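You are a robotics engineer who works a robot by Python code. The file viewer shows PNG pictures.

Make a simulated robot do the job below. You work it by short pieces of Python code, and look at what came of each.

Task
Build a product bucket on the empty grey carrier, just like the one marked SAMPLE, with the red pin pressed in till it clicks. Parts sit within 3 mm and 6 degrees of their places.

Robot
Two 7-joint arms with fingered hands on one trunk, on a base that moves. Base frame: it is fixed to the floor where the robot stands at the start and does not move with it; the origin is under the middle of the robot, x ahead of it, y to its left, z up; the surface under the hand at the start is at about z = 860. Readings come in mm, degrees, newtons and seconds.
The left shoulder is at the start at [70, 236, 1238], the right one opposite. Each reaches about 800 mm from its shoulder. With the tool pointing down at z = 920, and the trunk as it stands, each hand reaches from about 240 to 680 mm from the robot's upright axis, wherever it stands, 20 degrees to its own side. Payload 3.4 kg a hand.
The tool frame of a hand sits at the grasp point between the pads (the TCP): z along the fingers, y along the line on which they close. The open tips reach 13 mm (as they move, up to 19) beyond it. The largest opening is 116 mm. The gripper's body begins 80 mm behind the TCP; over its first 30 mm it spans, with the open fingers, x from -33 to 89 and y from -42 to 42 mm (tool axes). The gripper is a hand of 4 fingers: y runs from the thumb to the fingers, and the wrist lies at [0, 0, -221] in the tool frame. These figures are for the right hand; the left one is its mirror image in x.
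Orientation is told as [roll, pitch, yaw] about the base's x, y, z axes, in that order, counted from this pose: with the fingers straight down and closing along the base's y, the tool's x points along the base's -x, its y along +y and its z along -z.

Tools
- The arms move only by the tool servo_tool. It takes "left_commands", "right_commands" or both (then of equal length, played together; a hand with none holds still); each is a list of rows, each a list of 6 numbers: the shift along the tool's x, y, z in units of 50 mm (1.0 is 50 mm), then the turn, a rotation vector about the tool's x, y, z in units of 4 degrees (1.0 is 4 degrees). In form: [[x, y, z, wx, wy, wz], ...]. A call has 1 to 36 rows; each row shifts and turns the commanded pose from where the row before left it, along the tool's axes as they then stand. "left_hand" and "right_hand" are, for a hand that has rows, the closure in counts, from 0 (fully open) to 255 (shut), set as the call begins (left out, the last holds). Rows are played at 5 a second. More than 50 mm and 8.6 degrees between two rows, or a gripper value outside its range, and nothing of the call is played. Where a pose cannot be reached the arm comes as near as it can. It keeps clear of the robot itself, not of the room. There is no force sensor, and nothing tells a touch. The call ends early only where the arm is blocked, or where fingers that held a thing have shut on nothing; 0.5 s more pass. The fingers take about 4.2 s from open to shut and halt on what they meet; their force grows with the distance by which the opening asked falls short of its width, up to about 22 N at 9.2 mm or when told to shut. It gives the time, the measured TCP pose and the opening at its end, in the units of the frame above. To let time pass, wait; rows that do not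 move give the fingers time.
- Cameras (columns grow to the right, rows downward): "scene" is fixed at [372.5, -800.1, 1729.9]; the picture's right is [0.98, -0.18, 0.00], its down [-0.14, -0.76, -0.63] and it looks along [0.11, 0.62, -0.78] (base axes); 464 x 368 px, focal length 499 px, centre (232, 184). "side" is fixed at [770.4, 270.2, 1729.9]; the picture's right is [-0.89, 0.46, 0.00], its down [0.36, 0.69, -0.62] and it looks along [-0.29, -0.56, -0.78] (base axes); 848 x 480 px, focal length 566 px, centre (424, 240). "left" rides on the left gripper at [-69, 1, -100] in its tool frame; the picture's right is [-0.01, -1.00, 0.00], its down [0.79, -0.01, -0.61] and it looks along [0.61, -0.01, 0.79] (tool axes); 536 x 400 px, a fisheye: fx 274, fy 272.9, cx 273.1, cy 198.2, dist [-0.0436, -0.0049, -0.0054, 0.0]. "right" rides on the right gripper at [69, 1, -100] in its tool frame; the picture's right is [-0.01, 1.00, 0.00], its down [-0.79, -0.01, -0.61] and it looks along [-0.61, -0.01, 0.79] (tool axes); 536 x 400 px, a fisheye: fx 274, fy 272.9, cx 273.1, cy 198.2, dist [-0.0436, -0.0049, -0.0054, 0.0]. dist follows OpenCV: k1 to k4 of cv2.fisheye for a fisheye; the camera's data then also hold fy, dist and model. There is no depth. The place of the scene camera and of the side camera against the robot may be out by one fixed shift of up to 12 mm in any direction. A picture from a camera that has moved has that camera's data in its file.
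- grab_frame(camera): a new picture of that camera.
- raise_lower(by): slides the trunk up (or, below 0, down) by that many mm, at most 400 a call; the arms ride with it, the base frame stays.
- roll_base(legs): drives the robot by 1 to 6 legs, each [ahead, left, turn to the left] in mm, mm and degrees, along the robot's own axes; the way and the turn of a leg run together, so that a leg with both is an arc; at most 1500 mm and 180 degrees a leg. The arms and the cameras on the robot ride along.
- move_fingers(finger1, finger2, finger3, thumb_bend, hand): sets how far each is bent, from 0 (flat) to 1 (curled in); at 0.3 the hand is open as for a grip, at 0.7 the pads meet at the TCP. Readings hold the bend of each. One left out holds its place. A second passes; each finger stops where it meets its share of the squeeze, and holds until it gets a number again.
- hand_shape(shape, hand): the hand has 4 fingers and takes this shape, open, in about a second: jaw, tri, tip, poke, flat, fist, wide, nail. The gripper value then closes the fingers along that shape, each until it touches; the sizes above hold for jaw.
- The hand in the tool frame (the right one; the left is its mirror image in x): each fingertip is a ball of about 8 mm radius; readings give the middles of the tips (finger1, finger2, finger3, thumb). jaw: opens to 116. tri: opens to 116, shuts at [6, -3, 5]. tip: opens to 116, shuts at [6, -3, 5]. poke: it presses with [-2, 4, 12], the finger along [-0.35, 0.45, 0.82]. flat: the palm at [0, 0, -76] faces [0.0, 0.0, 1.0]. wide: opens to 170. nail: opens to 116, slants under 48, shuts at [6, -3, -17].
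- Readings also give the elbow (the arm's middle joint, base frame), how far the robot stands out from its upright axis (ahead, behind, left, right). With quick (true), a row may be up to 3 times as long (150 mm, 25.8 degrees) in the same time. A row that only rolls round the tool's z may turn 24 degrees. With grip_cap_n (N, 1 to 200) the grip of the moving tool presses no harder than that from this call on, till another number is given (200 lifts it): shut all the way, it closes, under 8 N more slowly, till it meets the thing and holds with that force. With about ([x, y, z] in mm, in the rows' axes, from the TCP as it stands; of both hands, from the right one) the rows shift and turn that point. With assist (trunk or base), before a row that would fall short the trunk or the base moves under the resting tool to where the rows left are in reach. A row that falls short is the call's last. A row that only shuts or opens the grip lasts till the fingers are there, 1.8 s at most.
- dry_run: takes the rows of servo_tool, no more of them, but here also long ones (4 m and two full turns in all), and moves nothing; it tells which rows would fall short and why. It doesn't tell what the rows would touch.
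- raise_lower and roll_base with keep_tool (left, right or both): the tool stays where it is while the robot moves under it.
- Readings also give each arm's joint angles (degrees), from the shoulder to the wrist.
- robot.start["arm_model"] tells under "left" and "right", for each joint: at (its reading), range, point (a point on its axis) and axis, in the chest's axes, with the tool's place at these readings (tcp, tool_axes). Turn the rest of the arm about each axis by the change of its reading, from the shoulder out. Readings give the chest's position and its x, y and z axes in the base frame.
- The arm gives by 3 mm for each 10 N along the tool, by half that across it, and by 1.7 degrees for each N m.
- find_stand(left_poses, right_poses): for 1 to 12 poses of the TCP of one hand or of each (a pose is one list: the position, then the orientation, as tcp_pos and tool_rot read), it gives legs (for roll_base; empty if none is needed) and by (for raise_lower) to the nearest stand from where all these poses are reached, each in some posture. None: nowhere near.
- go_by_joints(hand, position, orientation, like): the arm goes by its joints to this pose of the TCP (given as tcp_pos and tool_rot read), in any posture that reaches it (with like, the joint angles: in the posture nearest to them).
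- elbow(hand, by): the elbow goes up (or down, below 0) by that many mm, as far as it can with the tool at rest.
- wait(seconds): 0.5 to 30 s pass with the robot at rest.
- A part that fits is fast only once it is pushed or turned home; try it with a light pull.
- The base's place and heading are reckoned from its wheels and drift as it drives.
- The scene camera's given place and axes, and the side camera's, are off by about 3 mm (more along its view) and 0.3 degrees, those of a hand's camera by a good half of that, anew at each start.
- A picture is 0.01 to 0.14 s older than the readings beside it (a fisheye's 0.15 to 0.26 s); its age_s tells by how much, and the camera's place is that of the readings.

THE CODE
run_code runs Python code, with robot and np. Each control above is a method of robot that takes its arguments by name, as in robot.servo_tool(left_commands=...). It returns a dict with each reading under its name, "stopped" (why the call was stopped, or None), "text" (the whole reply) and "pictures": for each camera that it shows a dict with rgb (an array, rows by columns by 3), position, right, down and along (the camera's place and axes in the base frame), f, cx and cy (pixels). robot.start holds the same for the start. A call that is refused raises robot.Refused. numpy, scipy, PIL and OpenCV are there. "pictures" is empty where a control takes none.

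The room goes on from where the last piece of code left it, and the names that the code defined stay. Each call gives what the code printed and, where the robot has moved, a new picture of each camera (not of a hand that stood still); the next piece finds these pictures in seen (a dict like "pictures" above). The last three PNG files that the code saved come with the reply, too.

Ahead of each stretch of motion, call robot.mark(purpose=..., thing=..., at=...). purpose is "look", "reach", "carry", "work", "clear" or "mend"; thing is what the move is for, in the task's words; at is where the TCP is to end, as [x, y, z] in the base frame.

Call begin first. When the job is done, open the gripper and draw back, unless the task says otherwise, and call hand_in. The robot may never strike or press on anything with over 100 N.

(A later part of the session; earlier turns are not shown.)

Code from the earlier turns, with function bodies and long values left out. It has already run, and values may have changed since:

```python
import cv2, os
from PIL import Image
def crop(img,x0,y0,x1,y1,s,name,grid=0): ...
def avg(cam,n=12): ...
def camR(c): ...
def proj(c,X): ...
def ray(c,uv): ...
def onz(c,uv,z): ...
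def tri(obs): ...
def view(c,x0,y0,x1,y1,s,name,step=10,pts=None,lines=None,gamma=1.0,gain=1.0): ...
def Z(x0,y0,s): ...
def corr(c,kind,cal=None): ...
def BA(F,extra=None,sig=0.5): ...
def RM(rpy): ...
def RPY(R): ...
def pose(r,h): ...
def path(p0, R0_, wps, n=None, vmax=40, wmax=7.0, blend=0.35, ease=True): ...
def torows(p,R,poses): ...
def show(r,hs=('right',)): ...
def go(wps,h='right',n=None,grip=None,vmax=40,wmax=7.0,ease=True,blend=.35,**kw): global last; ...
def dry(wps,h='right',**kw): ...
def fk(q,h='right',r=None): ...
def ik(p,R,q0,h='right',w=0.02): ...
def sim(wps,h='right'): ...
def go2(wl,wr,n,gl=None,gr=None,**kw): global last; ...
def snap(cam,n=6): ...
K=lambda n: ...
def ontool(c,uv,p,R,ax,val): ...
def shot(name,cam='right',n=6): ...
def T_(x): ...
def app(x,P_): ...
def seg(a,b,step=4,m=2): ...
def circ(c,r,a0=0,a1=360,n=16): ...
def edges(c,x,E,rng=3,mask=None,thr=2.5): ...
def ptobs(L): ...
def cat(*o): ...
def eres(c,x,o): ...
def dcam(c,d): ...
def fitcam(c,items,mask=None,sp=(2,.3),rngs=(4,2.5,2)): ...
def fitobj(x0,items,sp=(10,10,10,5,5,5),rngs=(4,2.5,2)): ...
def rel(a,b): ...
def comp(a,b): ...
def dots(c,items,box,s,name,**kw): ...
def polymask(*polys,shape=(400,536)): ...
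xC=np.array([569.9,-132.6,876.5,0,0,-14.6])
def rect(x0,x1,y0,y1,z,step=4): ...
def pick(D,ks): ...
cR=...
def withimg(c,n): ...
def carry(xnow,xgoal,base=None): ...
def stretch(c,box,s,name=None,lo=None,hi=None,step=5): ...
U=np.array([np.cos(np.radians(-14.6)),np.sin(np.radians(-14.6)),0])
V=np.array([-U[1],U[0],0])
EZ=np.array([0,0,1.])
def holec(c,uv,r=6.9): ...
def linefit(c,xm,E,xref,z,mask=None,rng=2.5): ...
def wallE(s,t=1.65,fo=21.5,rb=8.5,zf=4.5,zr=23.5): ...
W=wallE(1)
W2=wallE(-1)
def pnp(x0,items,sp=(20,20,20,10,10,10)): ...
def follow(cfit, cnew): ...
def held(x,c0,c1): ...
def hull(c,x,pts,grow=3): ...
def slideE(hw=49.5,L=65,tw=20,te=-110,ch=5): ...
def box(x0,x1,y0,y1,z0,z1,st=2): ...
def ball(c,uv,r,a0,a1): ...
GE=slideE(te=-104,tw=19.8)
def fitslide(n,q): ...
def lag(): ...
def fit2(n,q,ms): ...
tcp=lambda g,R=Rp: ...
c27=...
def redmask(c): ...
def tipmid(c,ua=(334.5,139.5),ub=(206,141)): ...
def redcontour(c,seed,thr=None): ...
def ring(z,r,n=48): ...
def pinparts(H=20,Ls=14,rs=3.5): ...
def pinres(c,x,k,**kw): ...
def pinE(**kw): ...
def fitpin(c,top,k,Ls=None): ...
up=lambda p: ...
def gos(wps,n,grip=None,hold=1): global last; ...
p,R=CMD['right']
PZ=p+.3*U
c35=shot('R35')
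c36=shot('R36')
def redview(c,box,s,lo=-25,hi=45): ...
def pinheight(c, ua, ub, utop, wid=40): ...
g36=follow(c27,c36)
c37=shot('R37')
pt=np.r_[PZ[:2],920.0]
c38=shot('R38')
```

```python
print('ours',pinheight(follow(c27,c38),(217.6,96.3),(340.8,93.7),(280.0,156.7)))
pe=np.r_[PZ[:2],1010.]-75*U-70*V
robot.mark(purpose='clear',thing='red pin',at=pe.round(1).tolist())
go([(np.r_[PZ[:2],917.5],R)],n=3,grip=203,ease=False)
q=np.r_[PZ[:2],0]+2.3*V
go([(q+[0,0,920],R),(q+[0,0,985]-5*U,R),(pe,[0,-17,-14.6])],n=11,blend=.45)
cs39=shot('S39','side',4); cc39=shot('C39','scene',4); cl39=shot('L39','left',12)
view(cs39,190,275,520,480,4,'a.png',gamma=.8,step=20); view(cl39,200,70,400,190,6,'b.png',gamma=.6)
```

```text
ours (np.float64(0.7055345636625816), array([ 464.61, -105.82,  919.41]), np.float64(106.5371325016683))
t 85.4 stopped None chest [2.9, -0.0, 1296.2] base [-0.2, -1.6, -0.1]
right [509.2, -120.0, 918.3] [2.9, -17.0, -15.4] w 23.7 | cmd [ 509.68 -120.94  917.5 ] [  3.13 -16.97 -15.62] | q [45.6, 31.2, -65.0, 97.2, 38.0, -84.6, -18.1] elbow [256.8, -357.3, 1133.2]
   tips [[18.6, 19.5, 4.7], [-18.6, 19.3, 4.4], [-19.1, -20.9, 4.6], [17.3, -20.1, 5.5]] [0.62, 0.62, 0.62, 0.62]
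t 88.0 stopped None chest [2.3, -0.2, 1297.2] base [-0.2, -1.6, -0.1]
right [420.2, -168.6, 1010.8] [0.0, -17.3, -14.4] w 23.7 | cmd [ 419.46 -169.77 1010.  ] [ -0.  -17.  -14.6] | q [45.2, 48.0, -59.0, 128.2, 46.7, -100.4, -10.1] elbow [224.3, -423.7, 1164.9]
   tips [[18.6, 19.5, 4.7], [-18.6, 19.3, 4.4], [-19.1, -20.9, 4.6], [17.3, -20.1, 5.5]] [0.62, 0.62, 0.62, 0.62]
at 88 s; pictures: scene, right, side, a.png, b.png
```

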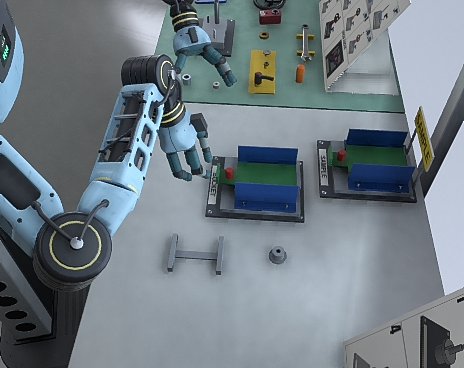

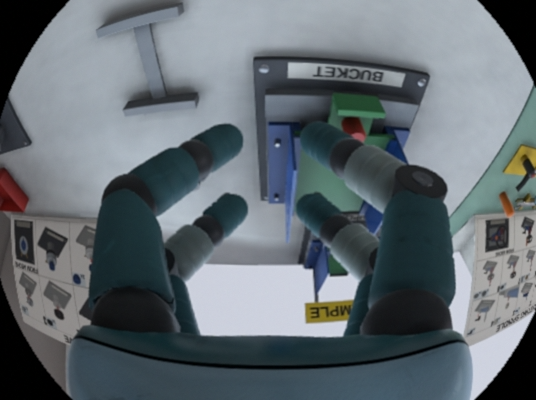

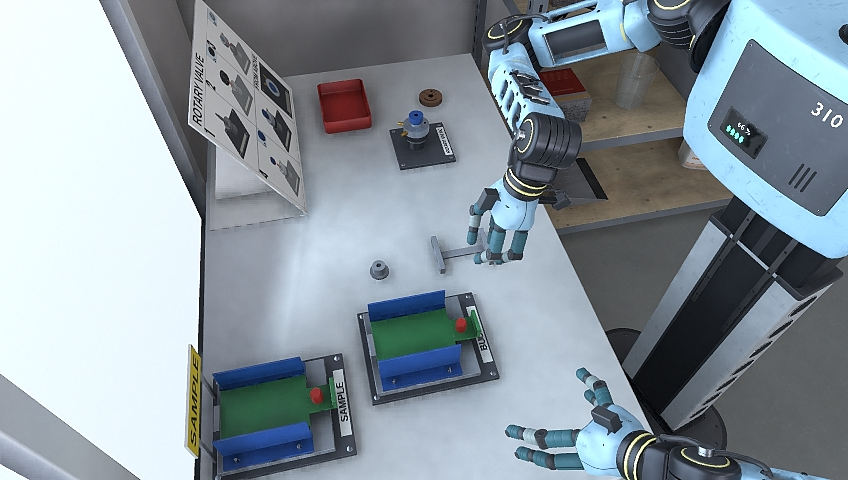

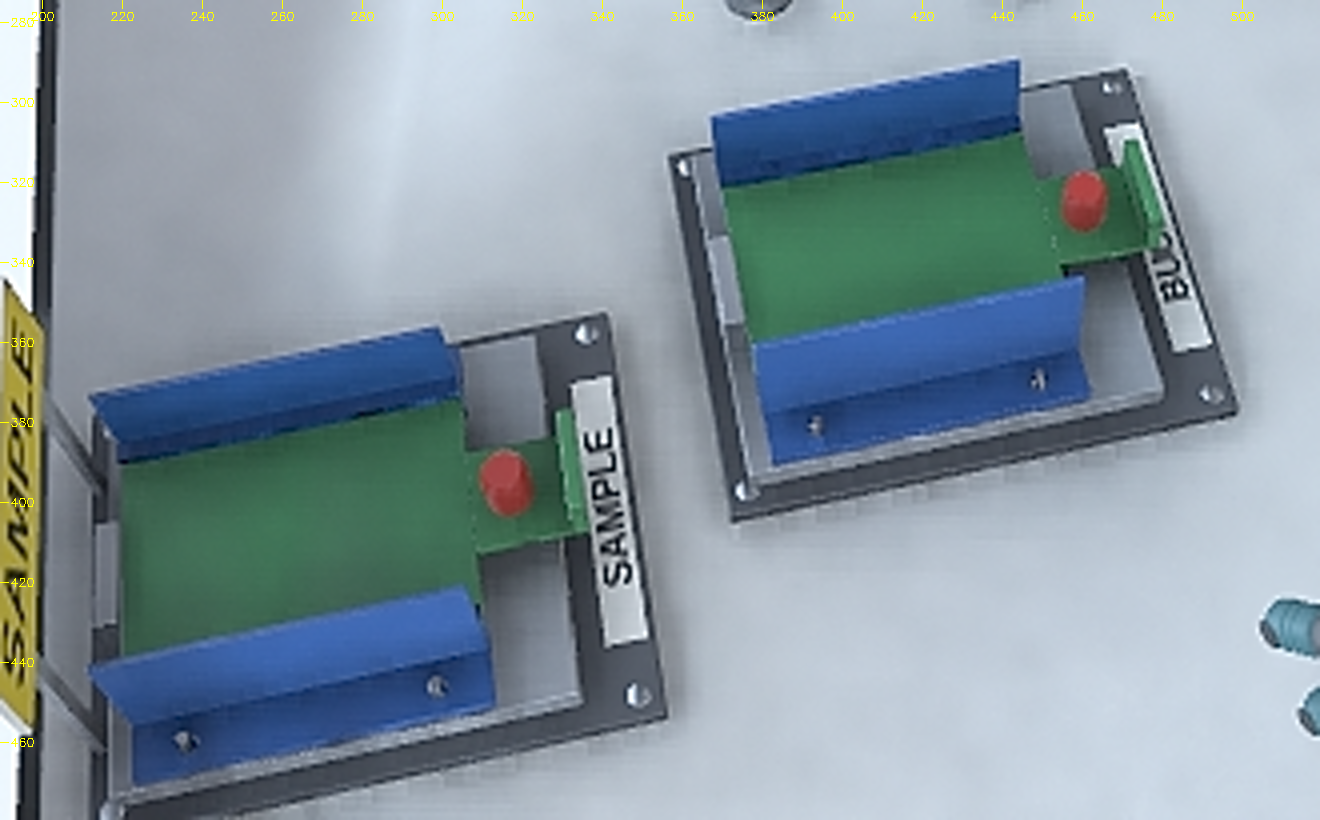

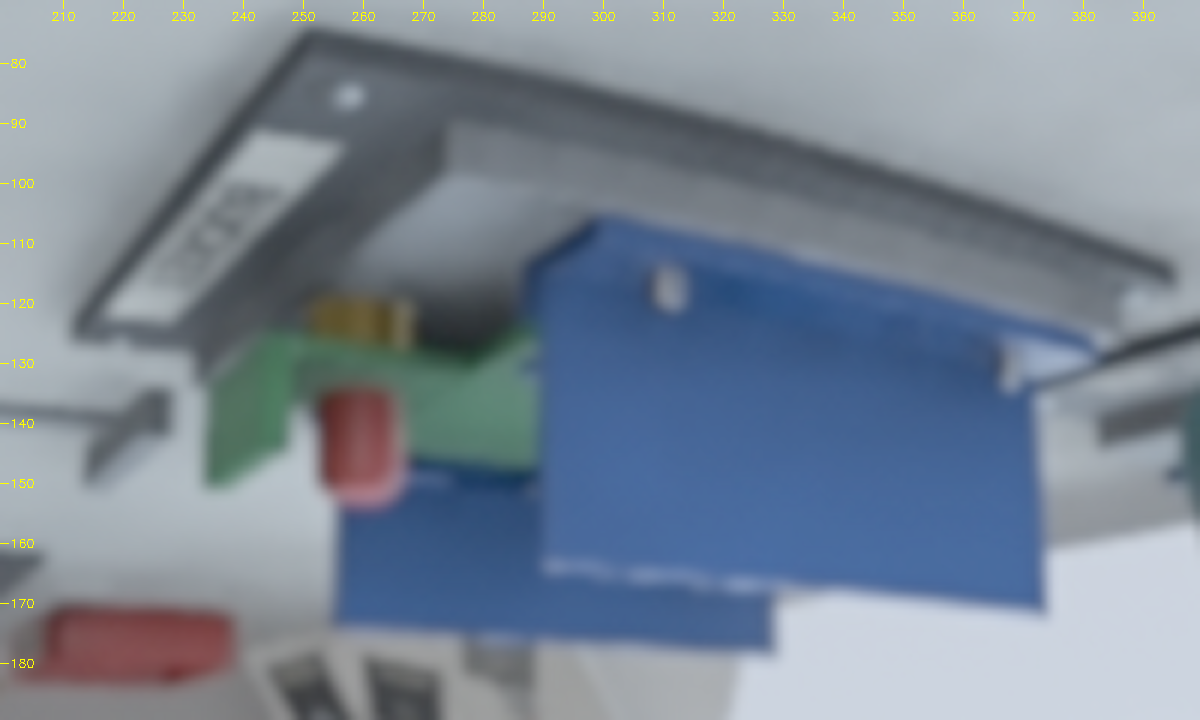

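```python
def redc(c,uv,r=12):
    x0,y0=int(uv[0]-r),int(uv[1]-r); s=8
    sub=cv2.resize(c['rgb'][y0:y0+2*r,x0:x0+2*r].astype(np.float32),None,fx=s,fy=s,interpolation=cv2.INTER_CUBIC)
    yy,xx=np.nonzero(sub[...,0]-sub[...,1]>15); return np.array([x0+(xx.mean()+.5)/s-.5,y0+(yy.mean()+.5)/s-.5])
xS0=np.r_[np.array([748.15,-106.2,876])+80*U,0,0,-14.6]
for nm,x0 in (('built',xC),('sample',xS0)):
    print(nm)
    xg=fitobj(comp(x0,[0,0,19,0,0,0]),[(cs39,pick(GE,'tl0 tr nr')+seg([65,-38,0],[65,15,0],2),None,None),(cc39,pick(GE,'tl tr0 nr nl'),None,None)],sp=(5,5,5,.01,.01,1),rngs=(1.8,1.5))
    xa=fitobj(comp(x0,[0,51.5,2,0,0,0]),[(cs39,pick(W,'tb foot0 vff'),None,None),(cc39,pick(W,'tf vnb vfb'),None,None)],sp=(3,3,3,.01,.01,1),rngs=(1.5,1.5))
    xb=fitobj(comp(x0,[0,-51.5,2,0,0,0]),[(cs39,pick(W2,'tf vnb vfb'),None,None),(cc39,pick(W2,'tb foot0 vnf vff'),None,None)],sp=(3,3,3,.01,.01,1),rngs=(1.5,1.5))
    pc=app(x0,[[-80,0,29]])[0]; t,e=tri([(c,redc(c,proj(c,pc)[0])) for c in (cs39,cc39)])
    print('  pin centre against floor',rel(xg,np.r_[t,0,0,0])[:3],e,'\n  walls',rel(xg,xa),rel(xg,xb))
c39=shot('R39')
view(c39,320,85,400,160,12,'a.png',gamma=.7)
view(cc39,200,120,420,230,6,'b.png',gamma=.8)
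```

```text
built
obj [ 570.45 -132.39  896.36    0.      0.    -15.11] sd [0.15 0.45 0.29 0.01 0.01 0.28] [(77, np.float64(0.25)), (61, np.float64(0.39))]
obj [584.21 -82.17 878.47   0.     0.   -14.29] sd [0.21 0.12 0.19 0.01 0.01 0.17] [(88, np.float64(0.28)), (59, np.float64(0.12))]
obj [ 557.62 -182.32  879.32   -0.      0.    -14.85] sd [0.18 0.14 0.2  0.01 0.01 0.2 ] [(59, np.float64(0.16)), (99, np.float64(0.4))]
  pin centre against floor [-80.29  -0.34  11.71] [0.0, 0.0] 
  walls [  0.2   52.08 -17.89   0.     0.     0.82] [  0.63 -51.54 -17.04  -0.     0.     0.26]
sample
obj [ 825.39 -123.34  895.32    0.     -0.    -12.84] sd [0.2  0.66 0.28 0.01 0.01 0.42] [(64, np.float64(0.45)), (58, np.float64(0.3))]
obj [839.11 -75.95 877.64   0.     0.   -14.69] sd [0.21 0.12 0.2  0.01 0.01 0.16] [(86, np.float64(0.38)), (59, np.float64(0.11))]
obj [ 812.51 -176.48  878.02   -0.      0.    -14.71] sd [0.19 0.14 0.21 0.01 0.01 0.18] [(54, np.float64(0.16)), (99, np.float64(0.52))]
  pin centre against floor [-78.95   0.36  11.22] [0.0, 0.0] 
  walls [  2.85  49.25 -17.67   0.     0.    -1.86] [ -0.75 -54.67 -17.3   -0.     0.    -1.88]
at 88 s; pictures: a.png, b.png
```

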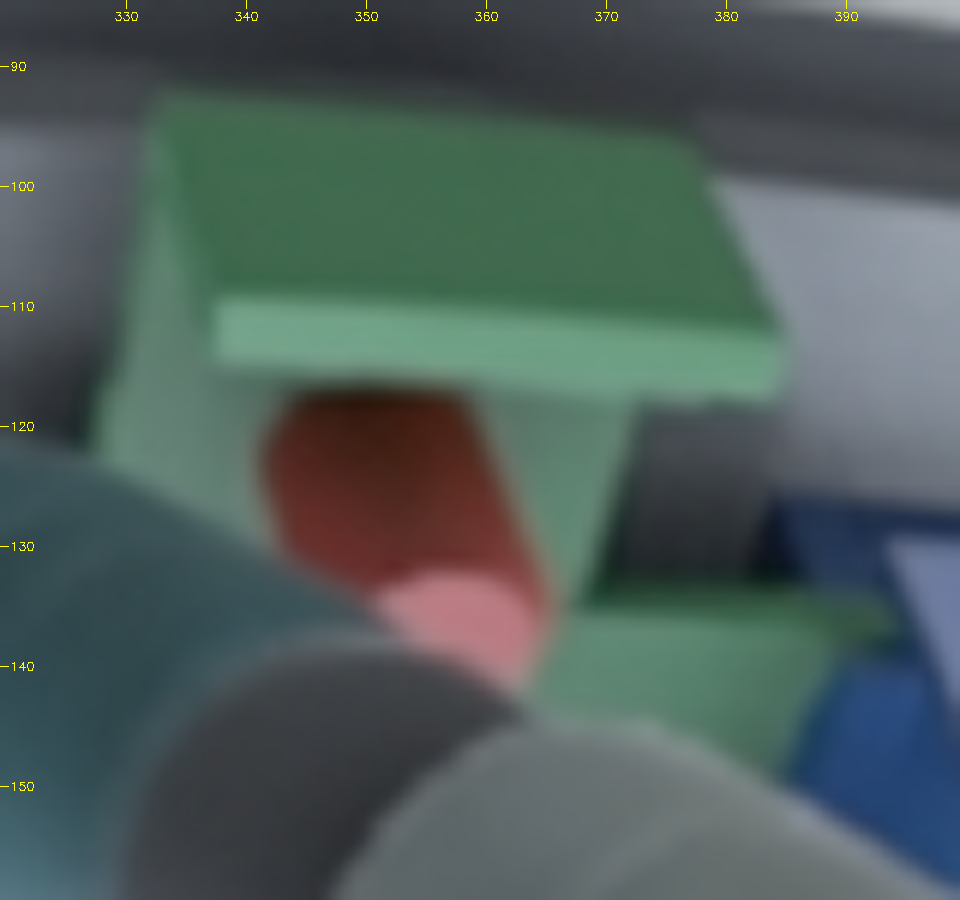

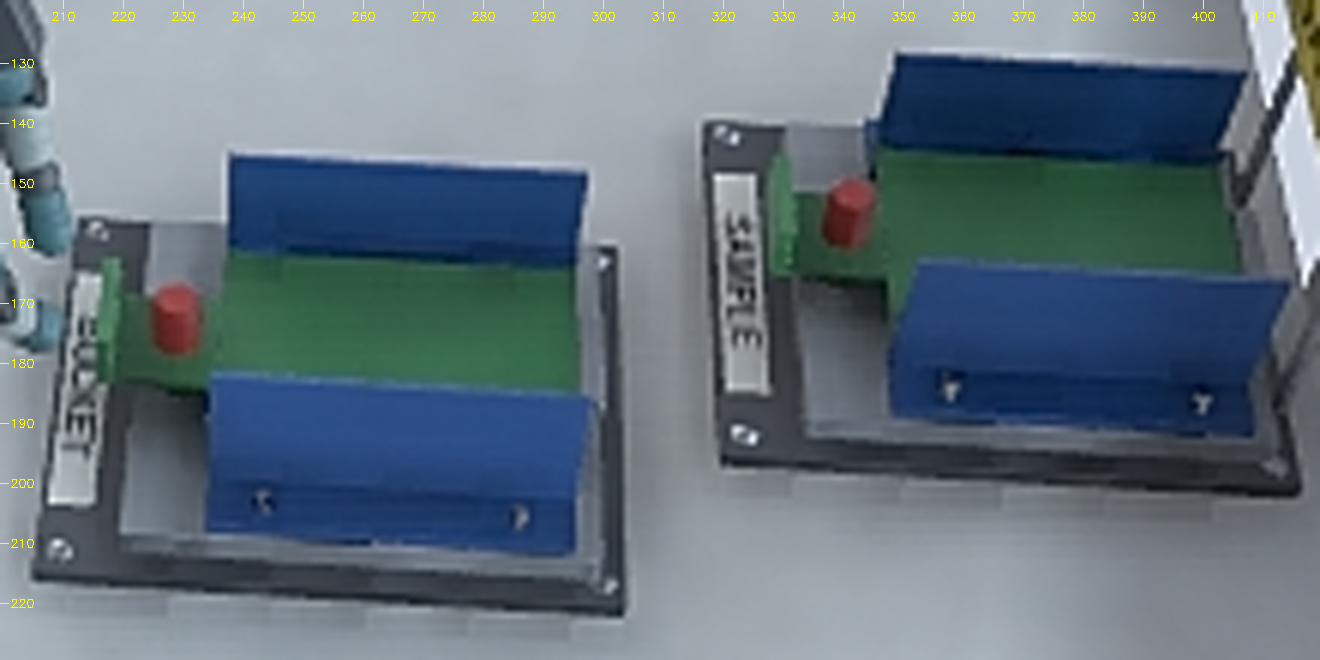

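Request:
hand_in()

```text
Handed in.
```

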